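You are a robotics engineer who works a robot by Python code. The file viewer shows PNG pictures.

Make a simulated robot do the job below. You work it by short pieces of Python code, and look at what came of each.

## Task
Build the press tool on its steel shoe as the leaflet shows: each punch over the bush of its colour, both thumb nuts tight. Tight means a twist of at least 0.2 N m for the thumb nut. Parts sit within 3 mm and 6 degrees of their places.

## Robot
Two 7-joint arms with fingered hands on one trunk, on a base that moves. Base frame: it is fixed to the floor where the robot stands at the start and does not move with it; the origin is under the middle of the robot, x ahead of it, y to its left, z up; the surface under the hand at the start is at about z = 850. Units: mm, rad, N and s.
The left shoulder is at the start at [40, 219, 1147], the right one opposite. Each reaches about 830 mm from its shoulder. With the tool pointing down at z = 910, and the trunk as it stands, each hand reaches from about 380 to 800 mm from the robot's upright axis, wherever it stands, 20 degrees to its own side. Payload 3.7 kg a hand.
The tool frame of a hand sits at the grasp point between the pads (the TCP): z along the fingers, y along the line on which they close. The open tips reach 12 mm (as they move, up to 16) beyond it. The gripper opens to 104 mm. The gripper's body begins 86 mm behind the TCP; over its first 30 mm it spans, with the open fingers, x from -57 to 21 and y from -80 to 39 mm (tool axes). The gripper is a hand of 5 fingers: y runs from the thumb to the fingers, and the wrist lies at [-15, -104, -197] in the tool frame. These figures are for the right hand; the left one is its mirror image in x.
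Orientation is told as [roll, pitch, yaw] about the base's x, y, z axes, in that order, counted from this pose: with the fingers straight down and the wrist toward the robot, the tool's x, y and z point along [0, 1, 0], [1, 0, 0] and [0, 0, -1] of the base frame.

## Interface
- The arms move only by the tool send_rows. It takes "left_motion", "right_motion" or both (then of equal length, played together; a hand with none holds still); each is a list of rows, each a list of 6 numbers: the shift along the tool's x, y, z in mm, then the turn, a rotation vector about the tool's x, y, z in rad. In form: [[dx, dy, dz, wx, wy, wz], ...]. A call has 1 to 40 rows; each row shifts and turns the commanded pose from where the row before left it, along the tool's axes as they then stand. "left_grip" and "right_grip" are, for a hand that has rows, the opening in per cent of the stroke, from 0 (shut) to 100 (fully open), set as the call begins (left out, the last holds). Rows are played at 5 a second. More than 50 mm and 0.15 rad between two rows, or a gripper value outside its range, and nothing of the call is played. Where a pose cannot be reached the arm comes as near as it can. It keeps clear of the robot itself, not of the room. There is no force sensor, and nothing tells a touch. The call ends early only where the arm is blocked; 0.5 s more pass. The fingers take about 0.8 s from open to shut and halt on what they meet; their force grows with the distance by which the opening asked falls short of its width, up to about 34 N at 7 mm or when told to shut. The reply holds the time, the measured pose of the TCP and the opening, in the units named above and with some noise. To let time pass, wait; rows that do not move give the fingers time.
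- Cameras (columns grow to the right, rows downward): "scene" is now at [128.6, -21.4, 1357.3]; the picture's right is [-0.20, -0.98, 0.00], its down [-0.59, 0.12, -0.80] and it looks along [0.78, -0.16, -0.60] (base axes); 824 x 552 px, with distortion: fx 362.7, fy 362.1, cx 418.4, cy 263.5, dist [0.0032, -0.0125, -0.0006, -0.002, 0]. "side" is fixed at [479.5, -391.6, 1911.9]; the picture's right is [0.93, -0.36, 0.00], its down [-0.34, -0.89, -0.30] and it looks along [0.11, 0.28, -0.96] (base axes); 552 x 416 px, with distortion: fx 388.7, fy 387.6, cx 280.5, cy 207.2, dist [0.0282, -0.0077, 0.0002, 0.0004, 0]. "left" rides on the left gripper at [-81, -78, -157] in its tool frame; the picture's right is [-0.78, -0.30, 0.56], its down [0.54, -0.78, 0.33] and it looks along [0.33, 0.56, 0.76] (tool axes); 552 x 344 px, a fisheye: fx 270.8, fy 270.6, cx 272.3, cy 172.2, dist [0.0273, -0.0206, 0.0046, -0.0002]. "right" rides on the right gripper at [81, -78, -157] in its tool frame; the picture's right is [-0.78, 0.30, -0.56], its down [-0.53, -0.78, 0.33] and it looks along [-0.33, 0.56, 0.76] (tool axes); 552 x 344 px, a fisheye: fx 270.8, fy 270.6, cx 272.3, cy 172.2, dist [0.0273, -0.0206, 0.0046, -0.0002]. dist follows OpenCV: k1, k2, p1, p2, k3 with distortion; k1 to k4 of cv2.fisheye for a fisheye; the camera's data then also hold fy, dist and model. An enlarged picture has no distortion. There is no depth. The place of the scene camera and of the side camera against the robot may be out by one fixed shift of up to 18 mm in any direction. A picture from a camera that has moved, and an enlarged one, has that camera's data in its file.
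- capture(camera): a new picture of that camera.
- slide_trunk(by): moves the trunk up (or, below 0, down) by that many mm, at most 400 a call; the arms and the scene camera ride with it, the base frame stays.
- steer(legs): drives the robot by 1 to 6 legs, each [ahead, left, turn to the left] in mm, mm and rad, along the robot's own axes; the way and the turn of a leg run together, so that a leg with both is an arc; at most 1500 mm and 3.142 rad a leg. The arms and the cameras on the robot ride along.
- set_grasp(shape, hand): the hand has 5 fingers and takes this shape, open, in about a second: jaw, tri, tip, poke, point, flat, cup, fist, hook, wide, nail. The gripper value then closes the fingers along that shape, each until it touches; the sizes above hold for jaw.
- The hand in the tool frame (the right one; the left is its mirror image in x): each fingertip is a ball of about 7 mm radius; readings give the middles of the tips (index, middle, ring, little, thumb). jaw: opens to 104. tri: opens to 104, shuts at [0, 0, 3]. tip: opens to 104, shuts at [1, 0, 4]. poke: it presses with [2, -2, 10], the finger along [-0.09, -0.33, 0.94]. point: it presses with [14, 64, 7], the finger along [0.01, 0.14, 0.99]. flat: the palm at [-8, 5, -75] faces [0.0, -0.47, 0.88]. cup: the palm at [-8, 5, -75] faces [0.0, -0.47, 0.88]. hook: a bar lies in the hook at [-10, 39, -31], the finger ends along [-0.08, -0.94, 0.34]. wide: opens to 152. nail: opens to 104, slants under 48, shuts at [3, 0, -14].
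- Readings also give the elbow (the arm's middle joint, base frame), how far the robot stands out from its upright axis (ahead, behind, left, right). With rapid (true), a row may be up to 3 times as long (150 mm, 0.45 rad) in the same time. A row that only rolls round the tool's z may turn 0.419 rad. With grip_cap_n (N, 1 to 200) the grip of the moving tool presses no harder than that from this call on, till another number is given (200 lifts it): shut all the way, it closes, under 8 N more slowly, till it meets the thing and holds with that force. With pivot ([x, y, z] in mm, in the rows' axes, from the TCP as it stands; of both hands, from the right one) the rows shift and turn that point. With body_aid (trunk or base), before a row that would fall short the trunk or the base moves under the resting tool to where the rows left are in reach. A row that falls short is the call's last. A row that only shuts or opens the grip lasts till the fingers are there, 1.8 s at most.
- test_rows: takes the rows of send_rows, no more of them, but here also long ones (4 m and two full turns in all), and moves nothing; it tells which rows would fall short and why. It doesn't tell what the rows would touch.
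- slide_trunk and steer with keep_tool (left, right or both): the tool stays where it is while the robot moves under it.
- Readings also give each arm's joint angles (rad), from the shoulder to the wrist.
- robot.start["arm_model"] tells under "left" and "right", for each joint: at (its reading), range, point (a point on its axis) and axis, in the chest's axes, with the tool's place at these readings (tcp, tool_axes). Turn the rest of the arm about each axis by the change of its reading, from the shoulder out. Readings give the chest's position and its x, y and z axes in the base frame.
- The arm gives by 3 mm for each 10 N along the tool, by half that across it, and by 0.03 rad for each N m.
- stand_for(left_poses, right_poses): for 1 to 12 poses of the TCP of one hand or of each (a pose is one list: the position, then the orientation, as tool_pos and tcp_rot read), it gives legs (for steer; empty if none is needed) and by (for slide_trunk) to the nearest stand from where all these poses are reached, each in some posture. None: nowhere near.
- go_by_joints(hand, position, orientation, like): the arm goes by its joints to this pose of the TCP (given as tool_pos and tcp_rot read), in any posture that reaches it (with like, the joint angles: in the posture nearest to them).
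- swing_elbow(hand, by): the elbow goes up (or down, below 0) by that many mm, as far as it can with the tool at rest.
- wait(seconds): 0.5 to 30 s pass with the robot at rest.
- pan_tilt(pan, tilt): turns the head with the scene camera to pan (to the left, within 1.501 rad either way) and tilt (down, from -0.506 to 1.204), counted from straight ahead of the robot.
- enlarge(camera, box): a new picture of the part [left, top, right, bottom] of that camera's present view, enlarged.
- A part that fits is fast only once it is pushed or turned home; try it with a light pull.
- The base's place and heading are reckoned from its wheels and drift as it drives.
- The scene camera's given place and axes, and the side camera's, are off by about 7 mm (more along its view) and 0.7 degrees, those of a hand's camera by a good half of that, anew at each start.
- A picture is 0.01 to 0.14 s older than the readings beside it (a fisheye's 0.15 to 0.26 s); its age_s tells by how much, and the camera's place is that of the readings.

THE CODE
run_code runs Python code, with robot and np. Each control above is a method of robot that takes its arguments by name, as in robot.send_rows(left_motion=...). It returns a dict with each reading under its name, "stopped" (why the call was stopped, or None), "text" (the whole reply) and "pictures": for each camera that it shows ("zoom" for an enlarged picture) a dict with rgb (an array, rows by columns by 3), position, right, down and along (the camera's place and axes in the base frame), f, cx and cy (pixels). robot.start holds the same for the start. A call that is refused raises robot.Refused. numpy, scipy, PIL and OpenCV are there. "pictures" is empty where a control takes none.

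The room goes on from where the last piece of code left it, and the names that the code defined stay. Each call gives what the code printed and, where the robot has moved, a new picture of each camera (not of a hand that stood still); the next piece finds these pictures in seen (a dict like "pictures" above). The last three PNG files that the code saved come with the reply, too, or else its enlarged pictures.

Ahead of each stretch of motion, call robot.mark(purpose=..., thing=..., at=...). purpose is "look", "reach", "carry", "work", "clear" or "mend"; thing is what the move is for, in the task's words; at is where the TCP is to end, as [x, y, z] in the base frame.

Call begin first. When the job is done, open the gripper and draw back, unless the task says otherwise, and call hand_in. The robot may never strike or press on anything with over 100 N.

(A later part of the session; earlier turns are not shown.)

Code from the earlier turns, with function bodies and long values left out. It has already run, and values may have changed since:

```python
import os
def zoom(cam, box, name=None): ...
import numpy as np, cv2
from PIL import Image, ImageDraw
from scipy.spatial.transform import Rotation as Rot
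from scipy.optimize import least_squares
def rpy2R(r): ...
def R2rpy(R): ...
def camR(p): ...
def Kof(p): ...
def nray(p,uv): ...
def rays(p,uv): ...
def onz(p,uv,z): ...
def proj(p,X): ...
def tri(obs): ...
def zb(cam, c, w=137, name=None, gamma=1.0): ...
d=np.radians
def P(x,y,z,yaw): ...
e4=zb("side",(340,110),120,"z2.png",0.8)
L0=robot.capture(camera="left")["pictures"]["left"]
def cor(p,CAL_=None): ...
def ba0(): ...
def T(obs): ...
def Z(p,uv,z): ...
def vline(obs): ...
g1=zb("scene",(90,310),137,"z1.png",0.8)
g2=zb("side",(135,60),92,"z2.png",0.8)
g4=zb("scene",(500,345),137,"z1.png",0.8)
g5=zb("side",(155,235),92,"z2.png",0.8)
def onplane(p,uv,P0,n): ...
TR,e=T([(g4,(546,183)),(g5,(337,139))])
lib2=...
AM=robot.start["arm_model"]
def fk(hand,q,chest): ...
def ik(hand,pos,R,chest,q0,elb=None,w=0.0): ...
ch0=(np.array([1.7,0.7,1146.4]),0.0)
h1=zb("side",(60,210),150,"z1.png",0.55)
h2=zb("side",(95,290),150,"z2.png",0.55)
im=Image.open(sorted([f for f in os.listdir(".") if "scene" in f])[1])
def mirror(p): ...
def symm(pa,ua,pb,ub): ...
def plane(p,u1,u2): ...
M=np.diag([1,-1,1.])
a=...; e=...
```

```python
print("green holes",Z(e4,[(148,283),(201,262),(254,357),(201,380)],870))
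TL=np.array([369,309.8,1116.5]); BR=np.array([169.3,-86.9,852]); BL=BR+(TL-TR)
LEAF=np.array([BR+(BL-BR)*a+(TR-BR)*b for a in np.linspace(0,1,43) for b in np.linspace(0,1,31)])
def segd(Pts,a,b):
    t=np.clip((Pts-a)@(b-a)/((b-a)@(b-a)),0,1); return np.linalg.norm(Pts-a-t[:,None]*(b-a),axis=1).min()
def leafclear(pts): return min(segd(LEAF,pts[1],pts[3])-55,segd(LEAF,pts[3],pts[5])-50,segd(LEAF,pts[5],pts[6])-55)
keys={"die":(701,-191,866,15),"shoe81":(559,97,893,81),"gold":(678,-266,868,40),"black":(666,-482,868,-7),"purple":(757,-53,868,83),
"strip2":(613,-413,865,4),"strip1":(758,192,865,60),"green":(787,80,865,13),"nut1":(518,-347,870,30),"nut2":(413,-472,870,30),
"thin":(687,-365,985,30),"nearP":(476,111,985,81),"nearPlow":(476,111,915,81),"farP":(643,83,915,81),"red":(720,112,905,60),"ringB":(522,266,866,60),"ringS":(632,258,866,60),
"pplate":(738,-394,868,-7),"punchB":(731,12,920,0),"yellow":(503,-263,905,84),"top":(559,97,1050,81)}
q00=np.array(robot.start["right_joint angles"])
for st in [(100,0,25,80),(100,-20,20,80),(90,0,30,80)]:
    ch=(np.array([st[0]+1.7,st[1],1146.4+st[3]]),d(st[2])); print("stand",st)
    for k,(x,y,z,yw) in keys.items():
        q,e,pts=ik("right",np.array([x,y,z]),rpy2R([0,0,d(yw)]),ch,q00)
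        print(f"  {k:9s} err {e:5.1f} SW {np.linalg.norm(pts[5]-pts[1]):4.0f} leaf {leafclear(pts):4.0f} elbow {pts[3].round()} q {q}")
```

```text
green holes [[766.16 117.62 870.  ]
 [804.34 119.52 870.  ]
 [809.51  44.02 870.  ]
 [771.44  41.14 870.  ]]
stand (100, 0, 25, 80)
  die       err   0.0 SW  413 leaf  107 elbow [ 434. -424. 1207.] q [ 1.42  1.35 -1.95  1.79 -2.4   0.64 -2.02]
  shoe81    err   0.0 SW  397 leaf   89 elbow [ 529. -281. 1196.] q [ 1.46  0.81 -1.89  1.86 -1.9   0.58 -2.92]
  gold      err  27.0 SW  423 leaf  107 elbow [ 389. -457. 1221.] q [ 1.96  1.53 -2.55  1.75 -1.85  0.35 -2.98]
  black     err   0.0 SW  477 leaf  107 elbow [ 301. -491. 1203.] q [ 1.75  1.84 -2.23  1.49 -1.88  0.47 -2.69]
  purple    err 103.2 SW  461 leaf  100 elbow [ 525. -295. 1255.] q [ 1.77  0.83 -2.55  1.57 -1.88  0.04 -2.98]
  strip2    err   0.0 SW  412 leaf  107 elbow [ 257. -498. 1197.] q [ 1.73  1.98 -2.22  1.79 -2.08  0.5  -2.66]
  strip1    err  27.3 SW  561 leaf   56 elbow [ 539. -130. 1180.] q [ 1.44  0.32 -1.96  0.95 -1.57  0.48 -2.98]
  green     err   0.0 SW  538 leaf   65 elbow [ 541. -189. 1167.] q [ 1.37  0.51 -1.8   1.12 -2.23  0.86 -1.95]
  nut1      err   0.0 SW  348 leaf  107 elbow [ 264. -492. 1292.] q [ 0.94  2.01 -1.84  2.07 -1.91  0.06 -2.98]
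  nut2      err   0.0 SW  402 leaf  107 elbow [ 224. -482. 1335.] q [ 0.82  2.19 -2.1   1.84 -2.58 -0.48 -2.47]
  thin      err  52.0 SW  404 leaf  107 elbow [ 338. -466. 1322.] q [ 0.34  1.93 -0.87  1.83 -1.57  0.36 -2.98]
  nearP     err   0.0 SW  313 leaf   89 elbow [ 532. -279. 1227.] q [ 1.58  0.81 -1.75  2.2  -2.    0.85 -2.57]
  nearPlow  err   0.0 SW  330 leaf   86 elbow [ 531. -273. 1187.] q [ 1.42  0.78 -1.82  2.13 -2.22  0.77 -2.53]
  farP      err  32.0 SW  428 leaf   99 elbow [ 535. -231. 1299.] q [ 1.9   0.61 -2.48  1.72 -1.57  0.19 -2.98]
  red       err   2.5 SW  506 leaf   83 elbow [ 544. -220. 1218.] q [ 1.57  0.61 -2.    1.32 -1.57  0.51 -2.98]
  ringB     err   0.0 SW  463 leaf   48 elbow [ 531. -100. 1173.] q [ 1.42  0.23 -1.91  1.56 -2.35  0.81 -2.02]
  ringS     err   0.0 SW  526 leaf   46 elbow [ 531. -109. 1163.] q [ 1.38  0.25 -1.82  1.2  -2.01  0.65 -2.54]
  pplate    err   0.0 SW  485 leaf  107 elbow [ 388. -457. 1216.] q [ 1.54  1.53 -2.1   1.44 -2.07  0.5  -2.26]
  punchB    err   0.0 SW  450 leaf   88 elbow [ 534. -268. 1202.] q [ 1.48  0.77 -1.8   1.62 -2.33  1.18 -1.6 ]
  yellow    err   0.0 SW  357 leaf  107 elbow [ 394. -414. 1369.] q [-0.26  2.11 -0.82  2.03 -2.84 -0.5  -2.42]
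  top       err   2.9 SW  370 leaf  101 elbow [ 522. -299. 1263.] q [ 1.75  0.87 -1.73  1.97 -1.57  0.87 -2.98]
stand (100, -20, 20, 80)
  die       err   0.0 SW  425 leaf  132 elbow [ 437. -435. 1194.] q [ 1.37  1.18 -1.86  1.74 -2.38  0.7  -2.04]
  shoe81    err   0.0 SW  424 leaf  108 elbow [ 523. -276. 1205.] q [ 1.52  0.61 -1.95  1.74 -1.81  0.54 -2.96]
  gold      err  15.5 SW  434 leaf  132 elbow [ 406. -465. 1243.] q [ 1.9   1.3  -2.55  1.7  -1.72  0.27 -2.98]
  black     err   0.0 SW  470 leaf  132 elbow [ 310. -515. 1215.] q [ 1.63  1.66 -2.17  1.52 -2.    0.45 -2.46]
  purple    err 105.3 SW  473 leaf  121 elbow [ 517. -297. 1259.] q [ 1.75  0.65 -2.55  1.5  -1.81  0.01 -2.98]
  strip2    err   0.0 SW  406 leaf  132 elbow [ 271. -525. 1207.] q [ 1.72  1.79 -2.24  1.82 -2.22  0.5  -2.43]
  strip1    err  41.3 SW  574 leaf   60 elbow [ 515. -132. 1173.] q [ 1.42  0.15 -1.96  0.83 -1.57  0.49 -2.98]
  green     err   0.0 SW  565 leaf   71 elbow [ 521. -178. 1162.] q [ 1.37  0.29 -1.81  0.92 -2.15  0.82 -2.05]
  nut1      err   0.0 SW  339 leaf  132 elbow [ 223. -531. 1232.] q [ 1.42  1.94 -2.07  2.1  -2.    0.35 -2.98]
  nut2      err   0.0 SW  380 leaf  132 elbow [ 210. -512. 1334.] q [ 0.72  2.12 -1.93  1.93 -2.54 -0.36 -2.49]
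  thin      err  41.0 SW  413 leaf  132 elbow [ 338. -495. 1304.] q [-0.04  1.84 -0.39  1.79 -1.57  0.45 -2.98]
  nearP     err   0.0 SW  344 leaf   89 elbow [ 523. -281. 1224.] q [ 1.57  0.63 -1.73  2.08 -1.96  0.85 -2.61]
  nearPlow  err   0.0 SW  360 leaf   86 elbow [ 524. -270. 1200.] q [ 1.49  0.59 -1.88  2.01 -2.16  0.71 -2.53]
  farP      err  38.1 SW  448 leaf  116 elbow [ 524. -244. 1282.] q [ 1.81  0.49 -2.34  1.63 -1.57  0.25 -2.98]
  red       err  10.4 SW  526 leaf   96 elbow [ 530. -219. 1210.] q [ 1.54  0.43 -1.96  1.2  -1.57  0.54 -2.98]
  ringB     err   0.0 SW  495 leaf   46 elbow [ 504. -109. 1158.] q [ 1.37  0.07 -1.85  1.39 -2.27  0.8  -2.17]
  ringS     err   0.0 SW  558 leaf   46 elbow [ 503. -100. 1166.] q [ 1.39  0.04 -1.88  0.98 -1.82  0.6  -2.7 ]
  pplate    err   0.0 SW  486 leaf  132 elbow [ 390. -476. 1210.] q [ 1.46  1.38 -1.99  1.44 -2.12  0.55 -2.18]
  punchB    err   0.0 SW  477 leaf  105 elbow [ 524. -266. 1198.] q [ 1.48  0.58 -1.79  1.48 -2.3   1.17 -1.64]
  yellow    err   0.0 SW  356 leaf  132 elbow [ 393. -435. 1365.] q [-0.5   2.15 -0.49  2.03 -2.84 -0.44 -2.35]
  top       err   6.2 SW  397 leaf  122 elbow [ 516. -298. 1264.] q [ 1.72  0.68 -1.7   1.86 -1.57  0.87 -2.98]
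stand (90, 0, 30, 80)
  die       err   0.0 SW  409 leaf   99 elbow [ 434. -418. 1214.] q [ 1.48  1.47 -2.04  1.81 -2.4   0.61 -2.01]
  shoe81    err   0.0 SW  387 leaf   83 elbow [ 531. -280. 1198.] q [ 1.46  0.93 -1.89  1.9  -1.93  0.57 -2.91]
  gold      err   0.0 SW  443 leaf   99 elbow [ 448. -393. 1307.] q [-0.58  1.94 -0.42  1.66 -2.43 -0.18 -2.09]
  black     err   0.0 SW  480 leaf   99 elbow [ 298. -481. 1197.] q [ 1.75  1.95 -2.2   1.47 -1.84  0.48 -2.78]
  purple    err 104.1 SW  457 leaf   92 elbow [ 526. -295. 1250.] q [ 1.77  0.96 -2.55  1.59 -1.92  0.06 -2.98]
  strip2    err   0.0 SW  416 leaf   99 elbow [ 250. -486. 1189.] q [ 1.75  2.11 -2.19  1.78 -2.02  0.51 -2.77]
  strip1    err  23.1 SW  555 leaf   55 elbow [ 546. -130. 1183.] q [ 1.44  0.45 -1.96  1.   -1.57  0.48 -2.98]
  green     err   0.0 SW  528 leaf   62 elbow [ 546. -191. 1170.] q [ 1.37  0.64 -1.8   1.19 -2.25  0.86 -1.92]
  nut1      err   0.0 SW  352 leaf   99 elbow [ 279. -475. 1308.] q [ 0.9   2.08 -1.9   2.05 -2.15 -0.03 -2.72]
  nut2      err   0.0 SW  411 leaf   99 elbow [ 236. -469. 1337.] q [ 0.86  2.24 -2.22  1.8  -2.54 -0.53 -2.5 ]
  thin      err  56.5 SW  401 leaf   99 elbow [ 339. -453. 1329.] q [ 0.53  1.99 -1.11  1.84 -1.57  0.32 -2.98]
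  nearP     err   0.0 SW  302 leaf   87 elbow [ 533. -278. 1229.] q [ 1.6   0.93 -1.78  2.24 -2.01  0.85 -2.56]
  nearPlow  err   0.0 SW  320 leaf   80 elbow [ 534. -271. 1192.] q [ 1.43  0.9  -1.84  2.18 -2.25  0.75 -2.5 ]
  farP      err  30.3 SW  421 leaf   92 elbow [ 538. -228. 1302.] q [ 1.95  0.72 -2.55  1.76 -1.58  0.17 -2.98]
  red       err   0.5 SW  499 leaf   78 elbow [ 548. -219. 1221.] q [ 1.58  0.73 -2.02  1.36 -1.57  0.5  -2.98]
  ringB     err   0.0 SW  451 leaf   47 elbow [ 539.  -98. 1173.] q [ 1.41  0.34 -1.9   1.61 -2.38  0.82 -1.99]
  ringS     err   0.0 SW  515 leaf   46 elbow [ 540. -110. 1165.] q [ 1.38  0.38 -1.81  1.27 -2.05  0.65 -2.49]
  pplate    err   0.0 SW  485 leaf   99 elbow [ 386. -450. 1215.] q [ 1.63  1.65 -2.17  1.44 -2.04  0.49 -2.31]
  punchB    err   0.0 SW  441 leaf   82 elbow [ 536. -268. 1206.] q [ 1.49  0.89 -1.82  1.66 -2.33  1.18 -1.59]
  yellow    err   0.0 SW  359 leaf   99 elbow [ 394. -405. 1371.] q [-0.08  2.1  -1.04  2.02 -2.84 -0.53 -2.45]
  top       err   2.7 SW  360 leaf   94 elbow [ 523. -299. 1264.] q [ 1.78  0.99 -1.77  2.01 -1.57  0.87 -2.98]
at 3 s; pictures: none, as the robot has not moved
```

```python
qn=np.array([1.45,0.9,-1.85,1.7,1.0,-0.7,0.3])
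for st in [(100,0,25,80),(100,0,22,80)]:
    ch=(np.array([st[0]+1.7,st[1],1146.4+st[3]]),d(st[2])); print("stand",st)
    for k,(x,y,z,yw) in keys.items():
        q,e,pts=ik("right",np.array([x,y,z]),rpy2R([0,0,d(yw)]),ch,qn,elb=np.array([450,-350,1240]),w=0.003)
        print(f"  {k:9s} err {e:5.1f} SW {np.linalg.norm(pts[5]-pts[1]):4.0f} leaf {leafclear(pts):4.0f} elbow {pts[3].round()} q {q}")
ch=(np.array([101.7,0,1226.4]),d(25))
for pos in [(519,85,930),(600,109,930)]:
  for rng in (range(60,260,30),range(30,-150,-30)):
    q=qn.copy()
    for yw in rng:
        q,e,pts=ik("right",np.array(pos),rpy2R([0,0,d(yw)]),ch,q,elb=np.array([450,-250,1350]),w=0.003)
        print(pos,yw,f"err {e:5.1f} leaf {leafclear(pts):4.0f} elbow {pts[3].round()} q {q}")
```

```text
stand (100, 0, 25, 80)
  die       err   0.0 SW  412 leaf  107 elbow [ 435. -424. 1208.] q [ 1.44  1.35 -1.98  1.79  0.74 -0.64  1.12]
  shoe81    err   0.0 SW  396 leaf   89 elbow [ 529. -282. 1193.] q [ 1.45  0.81 -1.87  1.86  1.23 -0.59  0.21]
  gold      err   0.0 SW  443 leaf  107 elbow [ 384. -460. 1216.] q [ 1.39  1.55 -1.93  1.65  1.74 -0.4  -0.32]
  black     err   0.0 SW  477 leaf  107 elbow [ 328. -484. 1244.] q [ 1.06  1.76 -1.76  1.49  1.31 -0.29  0.59]
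  purple    err   0.0 SW  555 leaf   86 elbow [ 517. -297. 1155.] q [ 1.24  0.85 -1.55  1.    2.13 -0.91 -1.16]
  strip2    err   0.0 SW  412 leaf  107 elbow [ 299. -491. 1259.] q [ 1.05  1.87 -1.8   1.79  0.87 -0.27  0.9 ]
  strip1    err   0.0 SW  586 leaf   40 elbow [ 527. -113. 1142.] q [ 1.3   0.26 -1.61  0.7   1.63 -0.66 -0.24]
  green     err   0.0 SW  538 leaf   61 elbow [ 536. -194. 1146.] q [ 1.29  0.52 -1.63  1.12  0.83 -0.92  1.12]
  nut1      err   0.0 SW  348 leaf  107 elbow [ 270. -490. 1297.] q [ 0.88  2.01 -1.8   2.07  0.98 -0.04  0.43]
  nut2      err   0.0 SW  402 leaf  107 elbow [ 338. -455. 1349.] q [ 0.09  2.03 -1.81  1.84  1.22  0.81  0.23]
  thin      err   0.0 SW  452 leaf  107 elbow [ 320. -487. 1226.] q [ 1.53  1.78 -1.69  1.61  1.79 -0.8  -0.36]
  nearP     err   0.0 SW  313 leaf   89 elbow [ 531. -280. 1224.] q [ 1.57  0.81 -1.74  2.2   1.14 -0.86  0.57]
  nearPlow  err   0.0 SW  330 leaf   86 elbow [ 531. -272. 1189.] q [ 1.43  0.78 -1.83  2.13  0.92 -0.76  0.62]
  farP      err   0.0 SW  457 leaf   89 elbow [ 529. -282. 1191.] q [ 1.43  0.81 -1.74  1.58  1.64 -0.68 -0.29]
  red       err   0.0 SW  509 leaf   78 elbow [ 540. -230. 1185.] q [ 1.42  0.64 -1.74  1.31  1.45 -0.65  0.11]
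  ringB     err   0.0 SW  463 leaf   39 elbow [ 526. -112. 1140.] q [ 1.3   0.26 -1.75  1.56  0.75 -0.9   1.  ]
  ringS     err   0.0 SW  526 leaf   43 elbow [ 530. -112. 1153.] q [ 1.34  0.26 -1.75  1.2   1.1  -0.69  0.57]
  pplate    err   0.0 SW  485 leaf  107 elbow [ 388. -458. 1215.] q [ 1.4   1.54 -1.95  1.44  1.07 -0.5   0.88]
  punchB    err   0.0 SW  450 leaf   88 elbow [ 533. -270. 1196.] q [ 1.45  0.77 -1.76  1.62  0.8  -1.2   1.52]
  yellow    err   0.0 SW  357 leaf  107 elbow [ 284. -495. 1244.] q [ 1.3   1.9  -1.83  2.03  2.14 -0.77 -1.33]
  top       err   0.0 SW  373 leaf   99 elbow [ 523. -300. 1246.] q [ 1.66  0.88 -1.62  1.96  1.55 -0.93  0.14]
stand (100, 0, 22, 80)
  die       err   0.0 SW  421 leaf  115 elbow [ 434. -423. 1208.] q [ 1.47  1.26 -2.    1.76  0.77 -0.64  1.12]
  shoe81    err   0.0 SW  407 leaf   94 elbow [ 521. -281. 1193.] q [ 1.45  0.74 -1.87  1.82  1.28 -0.59  0.16]
  gold      err   0.0 SW  449 leaf  116 elbow [ 382. -461. 1213.] q [ 1.44  1.47 -1.96  1.63  1.74 -0.41 -0.31]
  black     err   0.0 SW  479 leaf  116 elbow [ 318. -491. 1231.] q [ 1.16  1.7  -1.79  1.47  1.29 -0.35  0.58]
  purple    err   0.0 SW  565 leaf   88 elbow [ 510. -290. 1148.] q [ 1.24  0.75 -1.52  0.92  2.1  -0.95 -1.17]
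  strip2    err   0.0 SW  415 leaf  116 elbow [ 293. -498. 1250.] q [ 1.05  1.8  -1.75  1.78  0.92 -0.31  0.84]
  strip1    err   0.0 SW  598 leaf   32 elbow [ 510.  -98. 1139.] q [ 1.29  0.14 -1.57  0.56  1.67 -0.69 -0.36]
  green     err   0.0 SW  549 leaf   64 elbow [ 530. -184. 1162.] q [ 1.36  0.42 -1.78  1.05  0.93 -0.85  1.13]
  nut1      err   0.0 SW  349 leaf  116 elbow [ 267. -497. 1292.] q [ 0.8   1.94 -1.69  2.06  0.97 -0.07  0.45]
  nut2      err   0.0 SW  399 leaf  116 elbow [ 322. -463. 1351.] q [ 0.03  2.03 -1.68  1.85  1.2   0.75  0.25]
  thin      err   0.0 SW  457 leaf  116 elbow [ 320. -491. 1225.] q [ 1.55  1.69 -1.7   1.59  1.78 -0.8  -0.34]
  nearP     err   0.0 SW  324 leaf   89 elbow [ 523. -281. 1224.] q [ 1.57  0.74 -1.74  2.16  1.17 -0.85  0.53]
  nearPlow  err   0.0 SW  341 leaf   86 elbow [ 523. -273. 1191.] q [ 1.45  0.71 -1.84  2.09  0.96 -0.74  0.59]
  farP      err   0.0 SW  468 leaf   93 elbow [ 521. -279. 1188.] q [ 1.43  0.73 -1.73  1.53  1.67 -0.69 -0.32]
  red       err   0.0 SW  520 leaf   79 elbow [ 531. -226. 1182.] q [ 1.42  0.56 -1.74  1.24  1.49 -0.65  0.06]
  ringB     err   0.0 SW  473 leaf   38 elbow [ 516. -113. 1142.] q [ 1.31  0.19 -1.77  1.5   0.79 -0.87  0.97]
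  ringS     err   0.0 SW  537 leaf   41 elbow [ 517. -109. 1153.] q [ 1.34  0.18 -1.76  1.13  1.15 -0.67  0.51]
  pplate    err   0.0 SW  490 leaf  116 elbow [ 387. -459. 1213.] q [ 1.48  1.45 -2.02  1.41  1.08 -0.51  0.88]
  punchB    err   0.0 SW  461 leaf   91 elbow [ 525. -267. 1196.] q [ 1.46  0.69 -1.77  1.56  0.82 -1.18  1.5 ]
  yellow    err   0.0 SW  362 leaf  116 elbow [ 282. -500. 1237.] q [ 1.31  1.82 -1.81  2.01  2.12 -0.78 -1.29]
  top       err   0.0 SW  384 leaf  105 elbow [ 517. -299. 1245.] q [ 1.65  0.8  -1.6   1.92  1.57 -0.93  0.11]
(519, 85, 930) 60 err   0.0 leaf   93 elbow [ 532. -272. 1255.] q [ 1.73  0.77 -2.14  2.18  0.73 -0.77  1.21]
(519, 85, 930) 90 err   0.0 leaf  102 elbow [ 527. -242. 1318.] q [ 1.99  0.64 -2.48  2.01  1.46 -0.21  0.21]
(519, 85, 930) 120 err   0.0 leaf   97 elbow [ 536. -249. 1272.] q [ 1.79  0.69 -2.21  1.79  2.31 -0.61 -1.11]
(519, 85, 930) 150 err   0.0 leaf   92 elbow [ 542. -194. 1279.] q [ 1.8   0.51 -2.26  1.56  2.59 -0.96 -1.72]
(519, 85, 930) 180 err   0.0 leaf   85 elbow [ 539. -138. 1278.] q [ 1.78  0.34 -2.28  1.38  2.59 -1.27 -2.12]
(519, 85, 930) 210 err   0.0 leaf   79 elbow [ 531.  -94. 1273.] q [ 1.76  0.2  -2.25  1.3   2.44 -1.5  -2.45]
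(519, 85, 930) 240 err   0.0 leaf   76 elbow [ 522.  -69. 1273.] q [ 1.75  0.12 -2.21  1.35  2.2  -1.62 -2.76]
(519, 85, 930) 30 err   0.0 leaf   46 elbow [ 543. -232. 1234.] q [ 1.63  0.65 -2.03  2.23  0.66 -1.26  1.75]
(519, 85, 930) 0 err   0.0 leaf   19 elbow [ 542. -152. 1271.] q [ 1.75  0.39 -2.13  2.14  0.92 -1.48  2.33]
(519, 85, 930) -30 err   0.0 leaf   19 elbow [ 530. -100. 1282.] q [ 1.78  0.22 -2.14  1.95  1.28 -1.59  2.71]
(519, 85, 930) -60 err   0.0 leaf   46 elbow [ 535. -100. 1214.] q [ 1.55  0.23 -1.87  1.72  1.4  -1.91  2.98]
(519, 85, 930) -90 err  19.6 leaf   89 elbow [ 474.  -12. 1335.] q [ 1.97 -0.13 -2.55  1.43  2.31 -1.4   2.98]
(519, 85, 930) -120 err  79.9 leaf   73 elbow [ 499.  -23. 1275.] q [ 1.77 -0.06 -2.55  0.98  2.52 -1.67  2.98]
(600, 109, 930) 60 err   0.0 leaf   95 elbow [ 538. -253. 1254.] q [ 1.71  0.71 -2.1   1.86  1.02 -0.61  0.87]
(600, 109, 930) 90 err   0.0 leaf   95 elbow [ 538. -244. 1263.] q [ 1.75  0.68 -2.17  1.66  1.98 -0.47 -0.45]
(600, 109, 930) 120 err   0.0 leaf   88 elbow [ 544. -213. 1246.] q [ 1.68  0.59 -2.09  1.39  2.45 -0.84 -1.31]
(600, 109, 930) 150 err   0.0 leaf   79 elbow [ 544. -149. 1249.] q [ 1.68  0.38 -2.19  1.09  2.66 -1.23 -1.87]
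(600, 109, 930) 180 err   0.0 leaf   67 elbow [ 531.  -87. 1236.] q [ 1.64  0.18 -2.24  0.83  2.61 -1.57 -2.31]
(600, 109, 930) 210 err   0.0 leaf   60 elbow [ 515.  -44. 1228.] q [ 1.61  0.03 -2.26  0.71  2.43 -1.77 -2.72]
(600, 109, 930) 240 err   0.1 leaf   47 elbow [ 516.  -52. 1191.] q [ 1.47  0.07 -1.77  0.83  1.73 -1.99 -2.98]
(600, 109, 930) 30 err   0.0 leaf   82 elbow [ 540. -241. 1196.] q [ 1.47  0.68 -1.78  1.93  0.74 -1.17  1.41]
(600, 109, 930) 0 err   0.0 leaf   85 elbow [ 544. -161. 1264.] q [ 1.73  0.42 -2.1   1.86  0.94 -1.33  2.07]
(600, 109, 930) -30 err   0.0 leaf   81 elbow [ 532. -103. 1276.] q [ 1.76  0.23 -2.15  1.66  1.26 -1.5   2.44]
(600, 109, 930) -60 err   0.0 leaf   74 elbow [ 522.  -67. 1265.] q [ 1.72  0.11 -2.15  1.39  1.56 -1.64  2.71]
(600, 109, 930) -90 err   0.0 leaf   66 elbow [ 514.  -45. 1247.] q [ 1.67  0.04 -2.15  1.09  1.83 -1.76  2.96]
(600, 109, 930) -120 err  23.3 leaf   53 elbow [ 483.    7. 1221.] q [ 1.6  -0.17 -2.55  0.52  2.42 -1.85  2.98]
at 3 s; pictures: none, as the robot has not moved
```

```python
lib3=r'''
from scipy.spatial.transform import Slerp
ST={}; CMD={}; LOG=[]
def upd(r,reset=()):
    for k,v in r.items():
        if k not in("pictures","text"): ST[k]=v
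    if r.get("stopped"): print("STOPPED:",r["stopped"])
    for h in reset: CMD[h]=meas(h)
    LOG.append({k:v for k,v in r.items() if k!="pictures"})
    return r
def meas(h="right"): return np.array(ST[h+"_tool_pos"],float),rpy2R(ST[h+"_tcp_rot"])
def Y(yaw,pitch=0,roll=0):
    # yaw about the vertical, then tilts about the tool's own x (pitch) and y (roll), degrees
    return rpy2R([0,0,np.radians(yaw)])@Rot.from_euler("xy",np.radians([pitch,roll])).as_matrix()
def plan(start,wps,v=40,w=0.13,rnd=25,ramp=2.0):
    P=[np.array(start[0],float)]; Rs=[start[1]]
    for p,R in wps:
        P.append(np.array(p,float) if p is not None else P[-1]); Rs.append(R if R is not None else Rs[-1])
    vs=np.broadcast_to(v,(len(wps),))
    L=[max(np.linalg.norm(P[i+1]-P[i])/vs[i],Rot.from_matrix(Rs[i].T@Rs[i+1]).magnitude()/w,1e-4) for i in range(len(wps))]
    s=np.r_[0,np.cumsum(L)]; P=np.array(P); sl=Slerp(s,Rot.from_matrix(np.array(Rs)))
    def at(t): return np.array([np.interp(t,s,P[:,k]) for k in range(3)])
    def pos(t):
        for i in range(1,len(P)-1):
            la,lb=np.linalg.norm(P[i]-P[i-1]),np.linalg.norm(P[i+1]-P[i])
            if min(la,lb)<1e-3 or rnd<=0: continue
            r_=min(rnd,la*.5,lb*.5); a=s[i]-L[i-1]*r_/la; b=s[i]+L[i]*r_/lb
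            if a<t<b:
                u=.5*(t-a)/(s[i]-a) if t<s[i] else .5+.5*(t-s[i])/(b-s[i])
                return (1-u)**2*at(a)+2*u*(1-u)*P[i]+u*u*at(b)
        return at(t)
    S=s[-1]; rp=min(ramp,np.sqrt(S*ramp)) if ramp>0 else 0
    n=max(1,int(np.ceil(S+rp-1e-6)))
    tt=np.linspace(0,n,n*50+1); vel=np.minimum(1,np.minimum(tt,n-tt)/rp) if rp>0 else np.ones_like(tt)
    c=np.r_[0,np.cumsum((vel[1:]+vel[:-1])/2)]; c=c/c[-1]*S
    ts=np.clip(c[50::50],0,S)
    return [(pos(t),sl(t).as_matrix()) for t in ts]
def torows(start,poses):
    rows=[]; p0,R0_=start
    for p,R in poses:
        rows.append([float(x) for x in np.r_[R0_.T@(p-p0),Rot.from_matrix(R0_.T@R).as_rotvec()]]); p0,R0_=p,R
    return rows
def show(h="right"):
    p,R=meas(h); cp,cR=CMD[h]
    print(h,"t",ST["clock"],"pos",p,"rpy",np.degrees(ST[h+"_tcp_rot"]),"err",p-cp,np.degrees(Rot.from_matrix(R@cR.T).as_rotvec()),"w",ST[h+"_grip_width"],"elb",ST[h+"_elbow"],"q",np.array(ST[h+"_joint angles"]))
def play(poses,h="right",grip=None,cap=None,quiet=False,**kw):
    rows=torows(CMD[h],poses)
    for i in range(0,len(rows),40):
        a={h+"_motion":rows[i:i+40]}; a.update(kw)
        if grip is not None: a[h+"_grip"]=float(grip)
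        if cap is not None: a["grip_cap_n"]=cap
        r=upd(robot.send_rows(**a))
        if r["stopped"]:
            print(r["text"]); CMD[h]=meas(h); return r
        CMD[h]=poses[min(i+39,len(poses)-1)]
    if not quiet: show(h)
    return r
def move(wps,h="right",v=40,w=0.13,rnd=25,ramp=2.0,test=False,**kw):
    poses=plan(CMD[h],wps,v,w,rnd,ramp)
    if test:
        r=robot.test_rows(**{h+"_motion":torows(CMD[h],poses)[:40]}); print(len(poses),r["text"]); return r
    return play(poses,h,**kw)
def grip(g,cap=None,h="right",**kw): return play([CMD[h]],h,grip=g,cap=cap,**kw)
def mark(purpose,thing,at): robot.mark(purpose=purpose,thing=thing,at=[float(x) for x in at])
'''
exec(lib3)
upd(robot.start,reset=("left","right"))
p,R=CMD["left"]
mark("clear","left hand off the wall and leaflet",p+[10,-35,125])
r=move([(p+[0,-16,7],None),(p+[10,-35,45],None)],h="left",v=15)
print(r["text"])
```

```text
left t 4.5 pos [474.1 332.7 996.5] rpy [ 0.06  0.06 -0.34] err [-0.2 -5.9 -0.1] [ 0.06 -0.   -0.34] w 103.7 elb [208.4, 405.1, 952.6] q [ 0.64  0.63  0.05  2.02  0.7  -1.95  0.24]
clock: 4.5
left_tool_pos: [474.1, 332.7, 996.5]
left_tcp_rot: [0.001, 0.001, -0.006]
left_grip_width: 103.7
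left_shape: jaw
left_fingertips: [[-6.0, 57.8, 3.3], [11.4, 59.2, 3.9], [27.6, 60.2, -0.1], [43.0, 57.6, -18.8], [-0.3, -59.4, 1.6]]
left_joint angles: [0.637, 0.634, 0.054, 2.021, 0.698, -1.951, 0.241]
left_elbow: [208.4, 405.1, 952.6]
right_tool_pos: [543.8, -233.8, 1175.6]
right_tcp_rot: [0.005, 0.003, -0.002]
right_grip_width: 103.6
right_shape: jaw
right_fingertips: [[5.5, 57.8, 2.9], [-11.0, 58.3, 4.4], [-28.2, 58.8, 0.0], [-43.3, 57.2, -18.7], [-0.3, -59.1, 1.8]]
right_joint angles: [2.103, 0.798, -1.587, 1.573, -1.651, 1.475, -2.363]
right_elbow: [244.5, -432.3, 1264.8]
left joints allow a turn about the tool's z of: [3.316, -2.618]
trunk travel left (down, up): [-384.0, 87.0]
robot x, y, heading: [0.3, -2.6, -0.003]
stands out: [620.0, 354.0, 475.0, 505.0]
chest position: [2.1, -6.5, 1147.7]
chest axes: [[1.0, -0.001, -0.0018], [0.0011, 1.0, 0.0052], [0.0018, -0.0052, 1.0]]
head pan, tilt: [-0.049, 0.702]
at 4 s; pictures: scene, right, left, side
```

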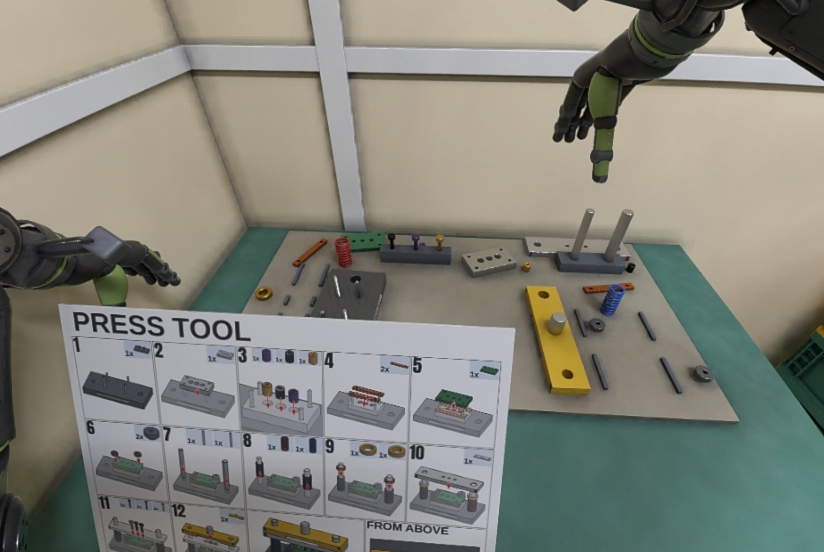

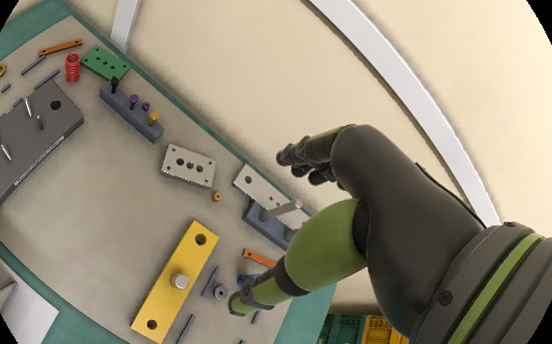

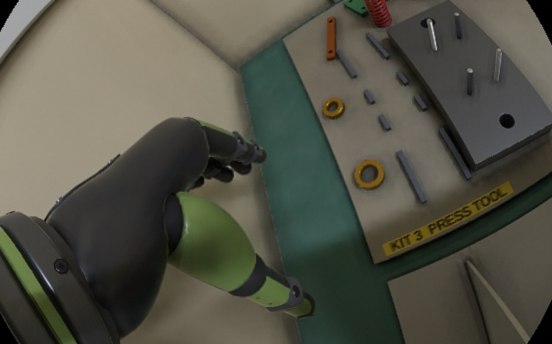

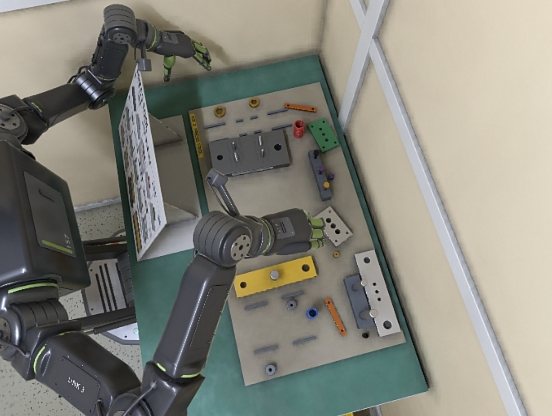

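```python
q=np.array(ST["left_joint angles"]); ch=(np.array([1.7,0.7,1146.4]),0.0)
t,R,pts=fk("left",q,ch); print(t,pts[3],pts[5])
def wall(Pt): return 376.2+(896.6-Pt[0])*0.128-Pt[1]
for pitch in (0,10,20,-10):
    Rn=R@Rot.from_euler("x",d(pitch)).as_matrix(); tn=pts[5]-Rn@(R.T@(pts[5]-t))
    for ey in (412,395,380,360,340):
        qq,e,pp=ik("left",tn,Rn,ch,q,elb=np.array([205,ey,952-(412-ey)*0.6]),w=0.1)
        print(pitch,tn.round(),ey,f"e {e:.1f} elbow",pp[3].round(),"wall",round(wall(pp[3])),"leaf",round(leafclear(pp)),qq)
```

```text
[472.62 339.13 997.22] [207.52 408.49 954.38] [ 368.08  355.47 1194.32]
0 [473. 339. 997.] 412 e 0.0 elbow [206. 411. 956.] wall 54 leaf 10 [ 0.64  0.64  0.05  2.02  0.71 -1.94  0.25]
0 [473. 339. 997.] 395 e 0.1 elbow [213. 396. 948.] wall 68 leaf 10 [ 0.64  0.58  0.09  2.02  0.65 -1.98  0.2 ]
0 [473. 339. 997.] 380 e 0.4 elbow [214. 394. 947.] wall 69 leaf 10 [ 0.64  0.58  0.09  2.02  0.64 -1.99  0.19]
0 [473. 339. 997.] 360 e 0.9 elbow [214. 394. 946.] wall 70 leaf 10 [ 0.64  0.57  0.09  2.02  0.64 -1.99  0.19]
0 [473. 339. 997.] 340 e 1.4 elbow [214. 393. 946.] wall 71 leaf 10 [ 0.64  0.57  0.1   2.02  0.64 -1.99  0.18]
10 [437. 339. 982.] 412 e 0.7 elbow [188. 446. 980.] wall 21 leaf 4 [ 0.64  0.8  -0.06  2.02  0.91 -1.99  0.4 ]
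10 [437. 339. 982.] 395 e 1.0 elbow [188. 446. 980.] wall 21 leaf 4 [ 0.63  0.8  -0.06  2.02  0.9  -1.99  0.4 ]
10 [437. 339. 982.] 380 e 1.3 elbow [188. 445. 980.] wall 22 leaf 4 [ 0.63  0.8  -0.06  2.02  0.9  -1.99  0.39]
10 [437. 339. 982.] 360 e 1.7 elbow [188. 445. 979.] wall 22 leaf 3 [ 0.63  0.79 -0.06  2.02  0.9  -1.99  0.39]
10 [437. 339. 982.] 340 e 2.0 elbow [188. 445. 979.] wall 22 leaf 3 [ 0.63  0.79 -0.06  2.02  0.9  -1.99  0.39]
20 [399. 339. 973.] 412 e 1.2 elbow [ 170.  478. 1015.] wall -9 leaf -1 [ 0.67  0.96 -0.21  2.02  1.13 -1.99  0.54]
20 [399. 339. 973.] 395 e 1.5 elbow [ 170.  478. 1015.] wall -9 leaf -1 [ 0.67  0.96 -0.21  2.02  1.13 -1.99  0.54]
20 [399. 339. 973.] 380 e 1.7 elbow [ 170.  478. 1015.] wall -8 leaf -1 [ 0.67  0.96 -0.21  2.02  1.13 -1.99  0.53]
20 [399. 339. 973.] 360 e 1.9 elbow [ 170.  478. 1014.] wall -8 leaf -1 [ 0.67  0.96 -0.21  2.02  1.13 -1.99  0.53]
20 [399. 339. 973.] 340 e 2.2 elbow [ 170.  477. 1014.] wall -8 leaf -1 [ 0.67  0.96 -0.21  2.02  1.13 -1.99  0.53]
-10 [ 505.  339. 1018.] 412 e 0.0 elbow [206. 411. 956.] wall 54 leaf 17 [ 0.64  0.64  0.05  2.02  0.66 -1.78  0.24]
-10 [ 505.  339. 1018.] 395 e 0.1 elbow [213. 396. 948.] wall 68 leaf 17 [ 0.64  0.58  0.09  2.02  0.62 -1.81  0.18]
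-10 [ 505.  339. 1018.] 380 e 0.2 elbow [219. 383. 942.] wall 80 leaf 16 [ 0.65  0.53  0.12  2.02  0.57 -1.84  0.14]
-10 [ 505.  339. 1018.] 360 e 0.3 elbow [227. 366. 936.] wall 96 leaf -1 [ 0.66  0.47  0.16  2.02  0.52 -1.88  0.07]
-10 [ 505.  339. 1018.] 340 e 0.5 elbow [235. 349. 932.] wall 112 leaf -20 [ 0.67  0.41  0.2   2.02  0.46 -1.91  0.01]
at 4 s; pictures: none, as the robot has not moved
```

```python
p,R=CMD["left"]
wr=p+R@np.array([15,-104,-197.])
Rn=Y(0,-22); pn=wr+[0,-12,0]-Rn@np.array([15,-104,-197.])
mark("mend","left elbow off the wall",pn)
r=move([(pn,Rn)],h="left",v=25)
print(ST["chest position"],ST["stands out"])
if ST["left_elbow"][1]>385:
    r=upd(robot.swing_elbow(hand="left",by=-16)); show("left"); print(ST["chest position"],ST["stands out"],ST["robot x, y, heading"])
```

```text
STOPPED: stopped in row 2 (left hand): the arm was blocked; the commanded pose is now the measured one
clock: 6.0
left_tool_pos: [477.8, 328.4, 995.2]
left_tcp_rot: [-0.007, -0.007, -0.018]
left_grip_width: 103.7
left_shape: jaw
left_fingertips: [[-6.0, 57.8, 3.3], [11.4, 59.2, 3.9], [27.6, 60.2, -0.1], [43.0, 57.6, -18.8], [-0.3, -59.4, 1.6]]
left_joint angles: [0.642, 0.588, 0.063, 2.028, 0.663, -1.967, 0.215]
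left_elbow: [215.8, 393.4, 951.4]
right_tool_pos: [544.7, -231.5, 1176.2]
right_tcp_rot: [0.003, 0.005, -0.002]
right_grip_width: 103.6
right_shape: jaw
right_fingertips: [[5.5, 57.8, 2.9], [-11.0, 58.3, 4.4], [-28.2, 58.8, 0.0], [-43.3, 57.2, -18.7], [-0.3, -59.1, 1.8]]
right_joint angles: [2.101, 0.806, -1.585, 1.576, -1.651, 1.475, -2.367]
right_elbow: [242.3, -436.4, 1267.0]
left joints allow a turn about the tool's z of: [3.316, -2.618]
trunk travel left (down, up): [-385.0, 87.0]
robot x, y, heading: [0.5, -2.2, -0.003]
stands out: [621.0, 353.0, 466.0, 502.0]
chest position: [2.8, -1.9, 1148.4]
chest axes: [[1.0, -0.0011, -0.0023], [0.0011, 1.0, 0.0007], [0.0023, -0.0007, 1.0]]
head pan, tilt: [-0.049, 0.702]
stopped in row 2 (left hand): the arm was blocked; the commanded pose is now the measured one
[2.8, -1.9, 1148.4] [621.0, 353.0, 466.0, 502.0]
left t 6.6 pos [477.8 328.5 994.8] rpy [-0.4  -0.29 -1.03] err [ 0.   0.1 -0.4] [ 0.    0.11 -0.  ] w 103.7 elb [216.0, 384.0, 944.6] q [ 0.65  0.55  0.09  2.03  0.63 -1.99  0.18]
[2.8, -1.7, 1148.3] [620.0, 353.0, 456.0, 501.0] [0.5, -2.5, -0.003]
at 7 s; pictures: scene, right, left, side
```

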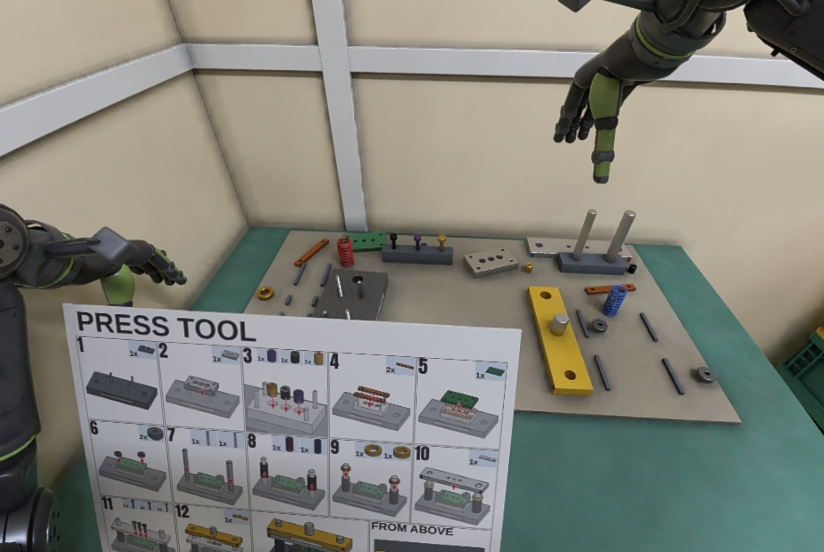

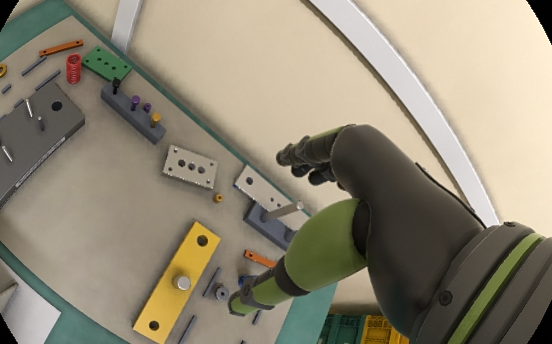

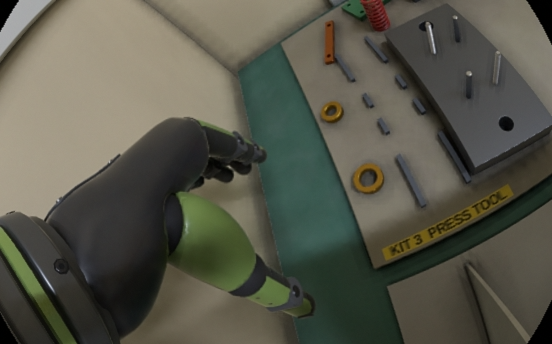

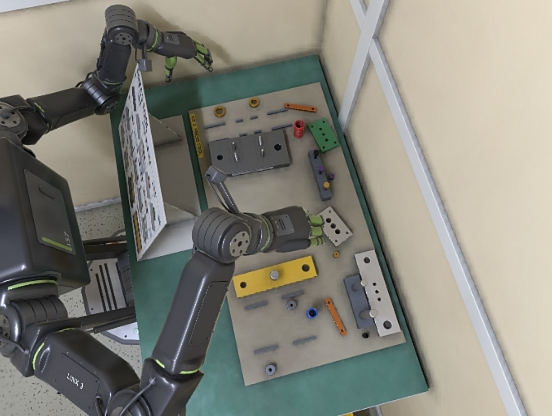

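```python
from scipy.spatial import cKDTree
LT=cKDTree(np.array([BR+(BL-BR)*a+(TR-BR)*b for a in np.linspace(0,1,85) for b in np.linspace(0,1,61)]))
def spheres(hand,q,ch):
    t,R,pts=fk(hand,q,ch); sx=-1 if hand=="left" else 1
    S=[];r_=[]
    for a,b,rr in((pts[1],pts[3],55),(pts[3],pts[5],48)):
        for u in np.linspace(0,1,7): S.append(a+(b-a)*u); r_.append(rr)
    S+= [pts[3],pts[5]]; r_+=[72,60]
    for loc,rr in(((-15,-70,-150),45),((-15,-30,-105),45),((-15,15,-75),40),((-15,50,-35),35),((-15,59,0),30),((0,-55,-60),22),((0,-60,0),12),((81,-78,-160),30)):
        S.append(t+R@(np.array(loc)*[sx,1,1])); r_.append(rr)
    return np.array(S),np.array(r_),t,R
def clr(hand,q,ch):
    S,r_,t,R=spheres(hand,q,ch)
    lf=(LT.query(S)[0]-r_).min()
    wl=((376.2+(896.6-S[:,0])*0.128-S[:,1])*0.992-r_-15*((S[:,2]+r_>1204)&(S[:,2]-r_<1242))).min()
    return lf,wl
q=np.array(ST["left_joint angles"]); print("now",clr("left",q,ch0))
BX,BY,BH=103,8,d(26.5)
chs=[(np.array([1.7+BX*u,BY*u,1227.]),BH*u) for u in np.linspace(0,1,5)]
camT=np.array([-81,-78,-157.]); camRl=np.array([[-0.78,-0.30,0.56],[0.54,-0.78,0.33],[0.33,0.56,0.76]]).T
def view(qq,X):
    t,R,pts=fk("left",qq,chs[-1]); pp=dict(L0); pp["position"]=t+R@camT; pp["right"],pp["down"],pp["along"]=(R@camRl).T
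    return proj(pp,X),pp["position"],t,R
tg=np.array([[476,111,890],[643,83,890],[476,111,1010],[643,83,1010.]])
lo,hi=np.array(AM["left"]["range"]).T
def cost(qq):
    o=[]
    for c in chs: o+=[max(0,32-x) for x in clr("left",qq,c)]
    for u in(.25,.5,.75): o+=[max(0,12-x) for x in clr("left",q+(qq-q)*u,chs[0])]
    uv,cp,t,R=view(qq,tg)
    o+=list(np.maximum(0,uv[:,0]-490)*.3)+list(np.maximum(0,330-uv[:,0])*.3)+list(np.maximum(0,np.abs(uv[:,1]-165)-130)*.3)
    S,r_,_,_=spheres("left",qq,chs[-1])
    o+=list(np.maximum(0,1120-(S[-8:,2]-r_[-8:]))*.5)+list(np.maximum(0,225-(S[-8:,1]-r_[-8:]))*.5)
    for X in tg[:2]:
        o.append(max(0,20-LT.query(np.linspace(cp,X,60))[0].min()))
    o.append((np.linalg.norm(cp-tg.mean(0))-250)*.03); o+=list((qq-q)*3)
    return np.array(o)
s=least_squares(cost,q+[0.4,-0.3,0,-0.2,0,0.5,0],bounds=(lo+.2,hi-.2),diff_step=1e-3)
qL=s.x; print(qL,s.cost,[np.round(clr("left",qL,c)) for c in chs]); uv,cp,t,R=view(qL,tg); print(uv,cp,t,np.degrees(R2rpy(R)),fk("left",qL,chs[-1])[2][[3,5]])
print([np.round(clr("left",q+(qL-q)*u,chs[0])) for u in np.linspace(0,1,6)])
```

```text
now (np.float64(6.597770092609537), np.float64(2.688546714898763))
[ 0.44  0.35 -0.19  2.27  0.98 -1.15  0.41] 593.2458087319587 [array([13., 69.]), array([27., 49.]), array([28., 35.]), array([28., 25.]), array([31., 21.])]
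[[391.56 356.4 ]
 [360.38 278.55]
 [407.59 299.47]
 [362.74 222.26]] [ 316.11  256.56 1237.69] [ 482.07  238.02 1140.69] [-38.47 -35.08   5.46] [[ 124.45  381.42  966.47]
 [ 301.18  355.8  1199.43]]
[array([37.,  3.]), array([28., 16.]), array([20., 28.]), array([15., 41.]), array([12., 55.]), array([13., 69.])]
at 7 s; pictures: none, as the robot has not moved
```

```python
BX,BY,BH=103,0,d(26.5)
chs=[(np.array([1.7+BX*u,BY*u,1227.]),BH*u) for u in np.linspace(0,1,5)]
res=[]
for wz,pit,yw in [(1340,-10,-15),(1380,0,-20),(1400,-10,-30),(1330,-20,-20)]:
    Rn=Y(yw,pit); pn=np.array([420,320,wz])-Rn@np.array([15,-104,-197.])
    q1,e,pp=ik("left",pn,Rn,chs[-1],np.array([1.0,0.3,0.1,1.8,0.8,-1.6,0.2]),elb=np.array([250,340,1050]),w=0.02)
    s=least_squares(cost,np.clip(q1,lo+.21,hi-.21),bounds=(lo+.2,hi-.2),diff_step=1e-3)
    qq=s.x; uv,cp,t,R=view(qq,tg); res.append((s.cost,qq))
    print(qq,round(s.cost),[np.round(clr("left",qq,c)) for c in chs]); print(uv.ravel(),cp,t,np.degrees(R2rpy(R)),fk("left",qq,chs[-1])[2][[3,5]].ravel())
    print([np.round(clr("left",q+(qq-q)*u,chs[0])) for u in np.linspace(0,1,6)])
```

```text
[ 0.43  0.38 -0.13  2.31  0.98 -1.23  0.69] 374 [array([18., 62.]), array([31., 45.]), array([32., 33.]), array([30., 27.]), array([26., 24.])]
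[346.69 351.61 335.6  271.1  374.31 305.33 351.19 220.63] [ 314.27  266.48 1259.71] [ 466.49  240.23 1143.8 ] [-49.47 -24.75  15.79] [ 116.34  378.02  966.87  284.72  354.76 1206.17]
[array([37.,  3.]), array([30., 14.]), array([23., 26.]), array([19., 37.]), array([17., 49.]), array([18., 62.])]
[ 2.42  0.28 -0.98  0.69  1.4  -1.8   0.22] 180 [array([263.,  98.]), array([266.,  74.]), array([270.,  55.]), array([273.,  40.]), array([273.,  31.])]
[487.56 283.91 473.47 229.45 492.6  273.44 474.68 211.77] [ 358.26  254.41 1704.13] [ 465.65  339.   1567.72] [ -3.29 -14.65   6.51] [ 185.66  363.78 1467.    313.    348.04 1731.  ]
[array([37.,  3.]), array([10., 13.]), array([17., 13.]), array([102.,  32.]), array([204.,  70.]), array([263.,  98.])]
[ 2.69  0.38 -2.37  1.57  2.41 -0.77 -0.66] 102 [array([231.,  70.]), array([230.,  53.]), array([225.,  41.]), array([218.,  34.]), array([216.,  31.])]
[490.22  55.4  410.31  50.68 472.01  33.21 376.85  34.49] [ 379.71  254.27 1396.19] [ 532.51  317.04 1296.16] [ 31.54   6.8  -43.88] [ 123.27  371.18 1490.68  410.13  309.37 1483.26]
[array([37.,  3.]), array([12., 12.]), array([39.,  8.]), array([130.,  38.]), array([154.,  54.]), array([231.,  70.])]
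[ 2.43  0.28 -1.09  0.68  1.49 -1.79  0.2 ] 176 [array([263.,  97.]), array([267.,  74.]), array([270.,  54.]), array([274.,  40.]), array([273.,  31.])]
[487.56 272.19 471.62 217.38 492.64 261.87 472.58 199.66] [ 368.01  254.39 1694.43] [ 470.7   339.3  1554.65] [ -2.19 -12.25   5.36] [ 184.31  364.02 1467.66  325.45  348.29 1724.55]
[array([37.,  3.]), array([10., 13.]), array([18., 13.]), array([103.,  32.]), array([205.,  70.]), array([263.,  97.])]
at 7 s; pictures: none, as the robot has not moved
```

```python
def cost2(qq):
    o=[]
    for c in chs: o+=[max(0,33-x) for x in clr("left",qq,c)]
    for u,m in((.1,6),(.25,12),(.5,22),(.75,25)): o+=[max(0,m-x) for x in clr("left",q+(qq-q)*u,chs[0])]
    o+=list((qq-q)*6)
    return np.array(o)
s=least_squares(cost2,np.array([0.43,0.38,-0.13,2.25,0.98,-1.1,0.4]),bounds=(lo+.15,hi-.15),diff_step=1e-3)
qL=s.x; print(qL,s.cost,[np.round(clr("left",qL,c)) for c in chs]); uv,cp,t,R=view(qL,tg); print(uv.ravel(),cp,t,np.degrees(R2rpy(R)),fk("left",qL,chs[-1])[2][[3,5]].ravel())
print([np.round(clr("left",q+(qL-q)*u,chs[0])) for u in np.linspace(0,1,6)])
print([np.round(clr("left",q,(np.array([2.8,-1.7,1148.3+z]),0))) for z in (0,20,40,60,80)])
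mark("reach","stand for the parts: trunk up over the leaflet",meas()[0]+[0,0,80])
r=upd(robot.slide_trunk(by=80),reset=("left","right")); print(r["text"])
```

```text
[ 0.39  0.38 -0.15  2.3   0.87 -0.73  0.21] 142.925150640094 [array([24., 62.]), array([28., 47.]), array([34., 36.]), array([43., 30.]), array([52., 24.])]
[489.08 436.71 451.89 364.24 501.23 370.15 447.73 304.12] [ 304.1   253.83 1226.08] [ 495.79  272.96 1212.54] [-34.61 -61.95  12.41] [ 107.63  374.57  962.37  288.5   354.72 1192.7 ]
[array([37.,  3.]), array([30., 14.]), array([25., 26.]), array([22., 38.]), array([22., 50.]), array([24., 62.])]
[array([5., 5.]), array([12.,  5.]), array([20.,  5.]), array([28.,  5.]), array([36.,  5.])]
clock: 8.2
left_tool_pos: [477.8, 329.0, 1074.5]
left_tcp_rot: [-0.007, -0.005, -0.018]
left_grip_width: 103.7
left_shape: jaw
left_fingertips: [[-6.0, 57.8, 3.3], [11.4, 59.2, 3.9], [27.6, 60.2, -0.1], [43.0, 57.6, -18.8], [-0.3, -59.4, 1.6]]
left_joint angles: [0.646, 0.543, 0.094, 2.028, 0.62, -1.997, 0.171]
left_elbow: [219.2, 383.4, 1020.3]
right_tool_pos: [544.7, -230.5, 1255.5]
right_tcp_rot: [-0.001, 0.003, -0.002]
right_grip_width: 103.6
right_shape: jaw
right_fingertips: [[5.5, 57.8, 2.9], [-11.0, 58.3, 4.4], [-28.2, 58.8, 0.0], [-43.3, 57.2, -18.7], [-0.3, -59.1, 1.8]]
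right_joint angles: [2.105, 0.808, -1.588, 1.581, -1.649, 1.475, -2.363]
right_elbow: [240.6, -433.5, 1346.7]
trunk travel left (down, up): [-465.0, 7.0]
robot x, y, heading: [0.6, -2.5, -0.003]
stands out: [620.0, 294.0, 453.0, 501.0]
chest position: [3.6, -1.2, 1226.3]
chest axes: [[1.0, -0.0015, -0.0026], [0.0015, 1.0, 0.0], [0.0026, 0.0, 1.0]]
head pan, tilt: [-0.049, 0.702]
at 8 s; pictures: scene, right, left, side
```

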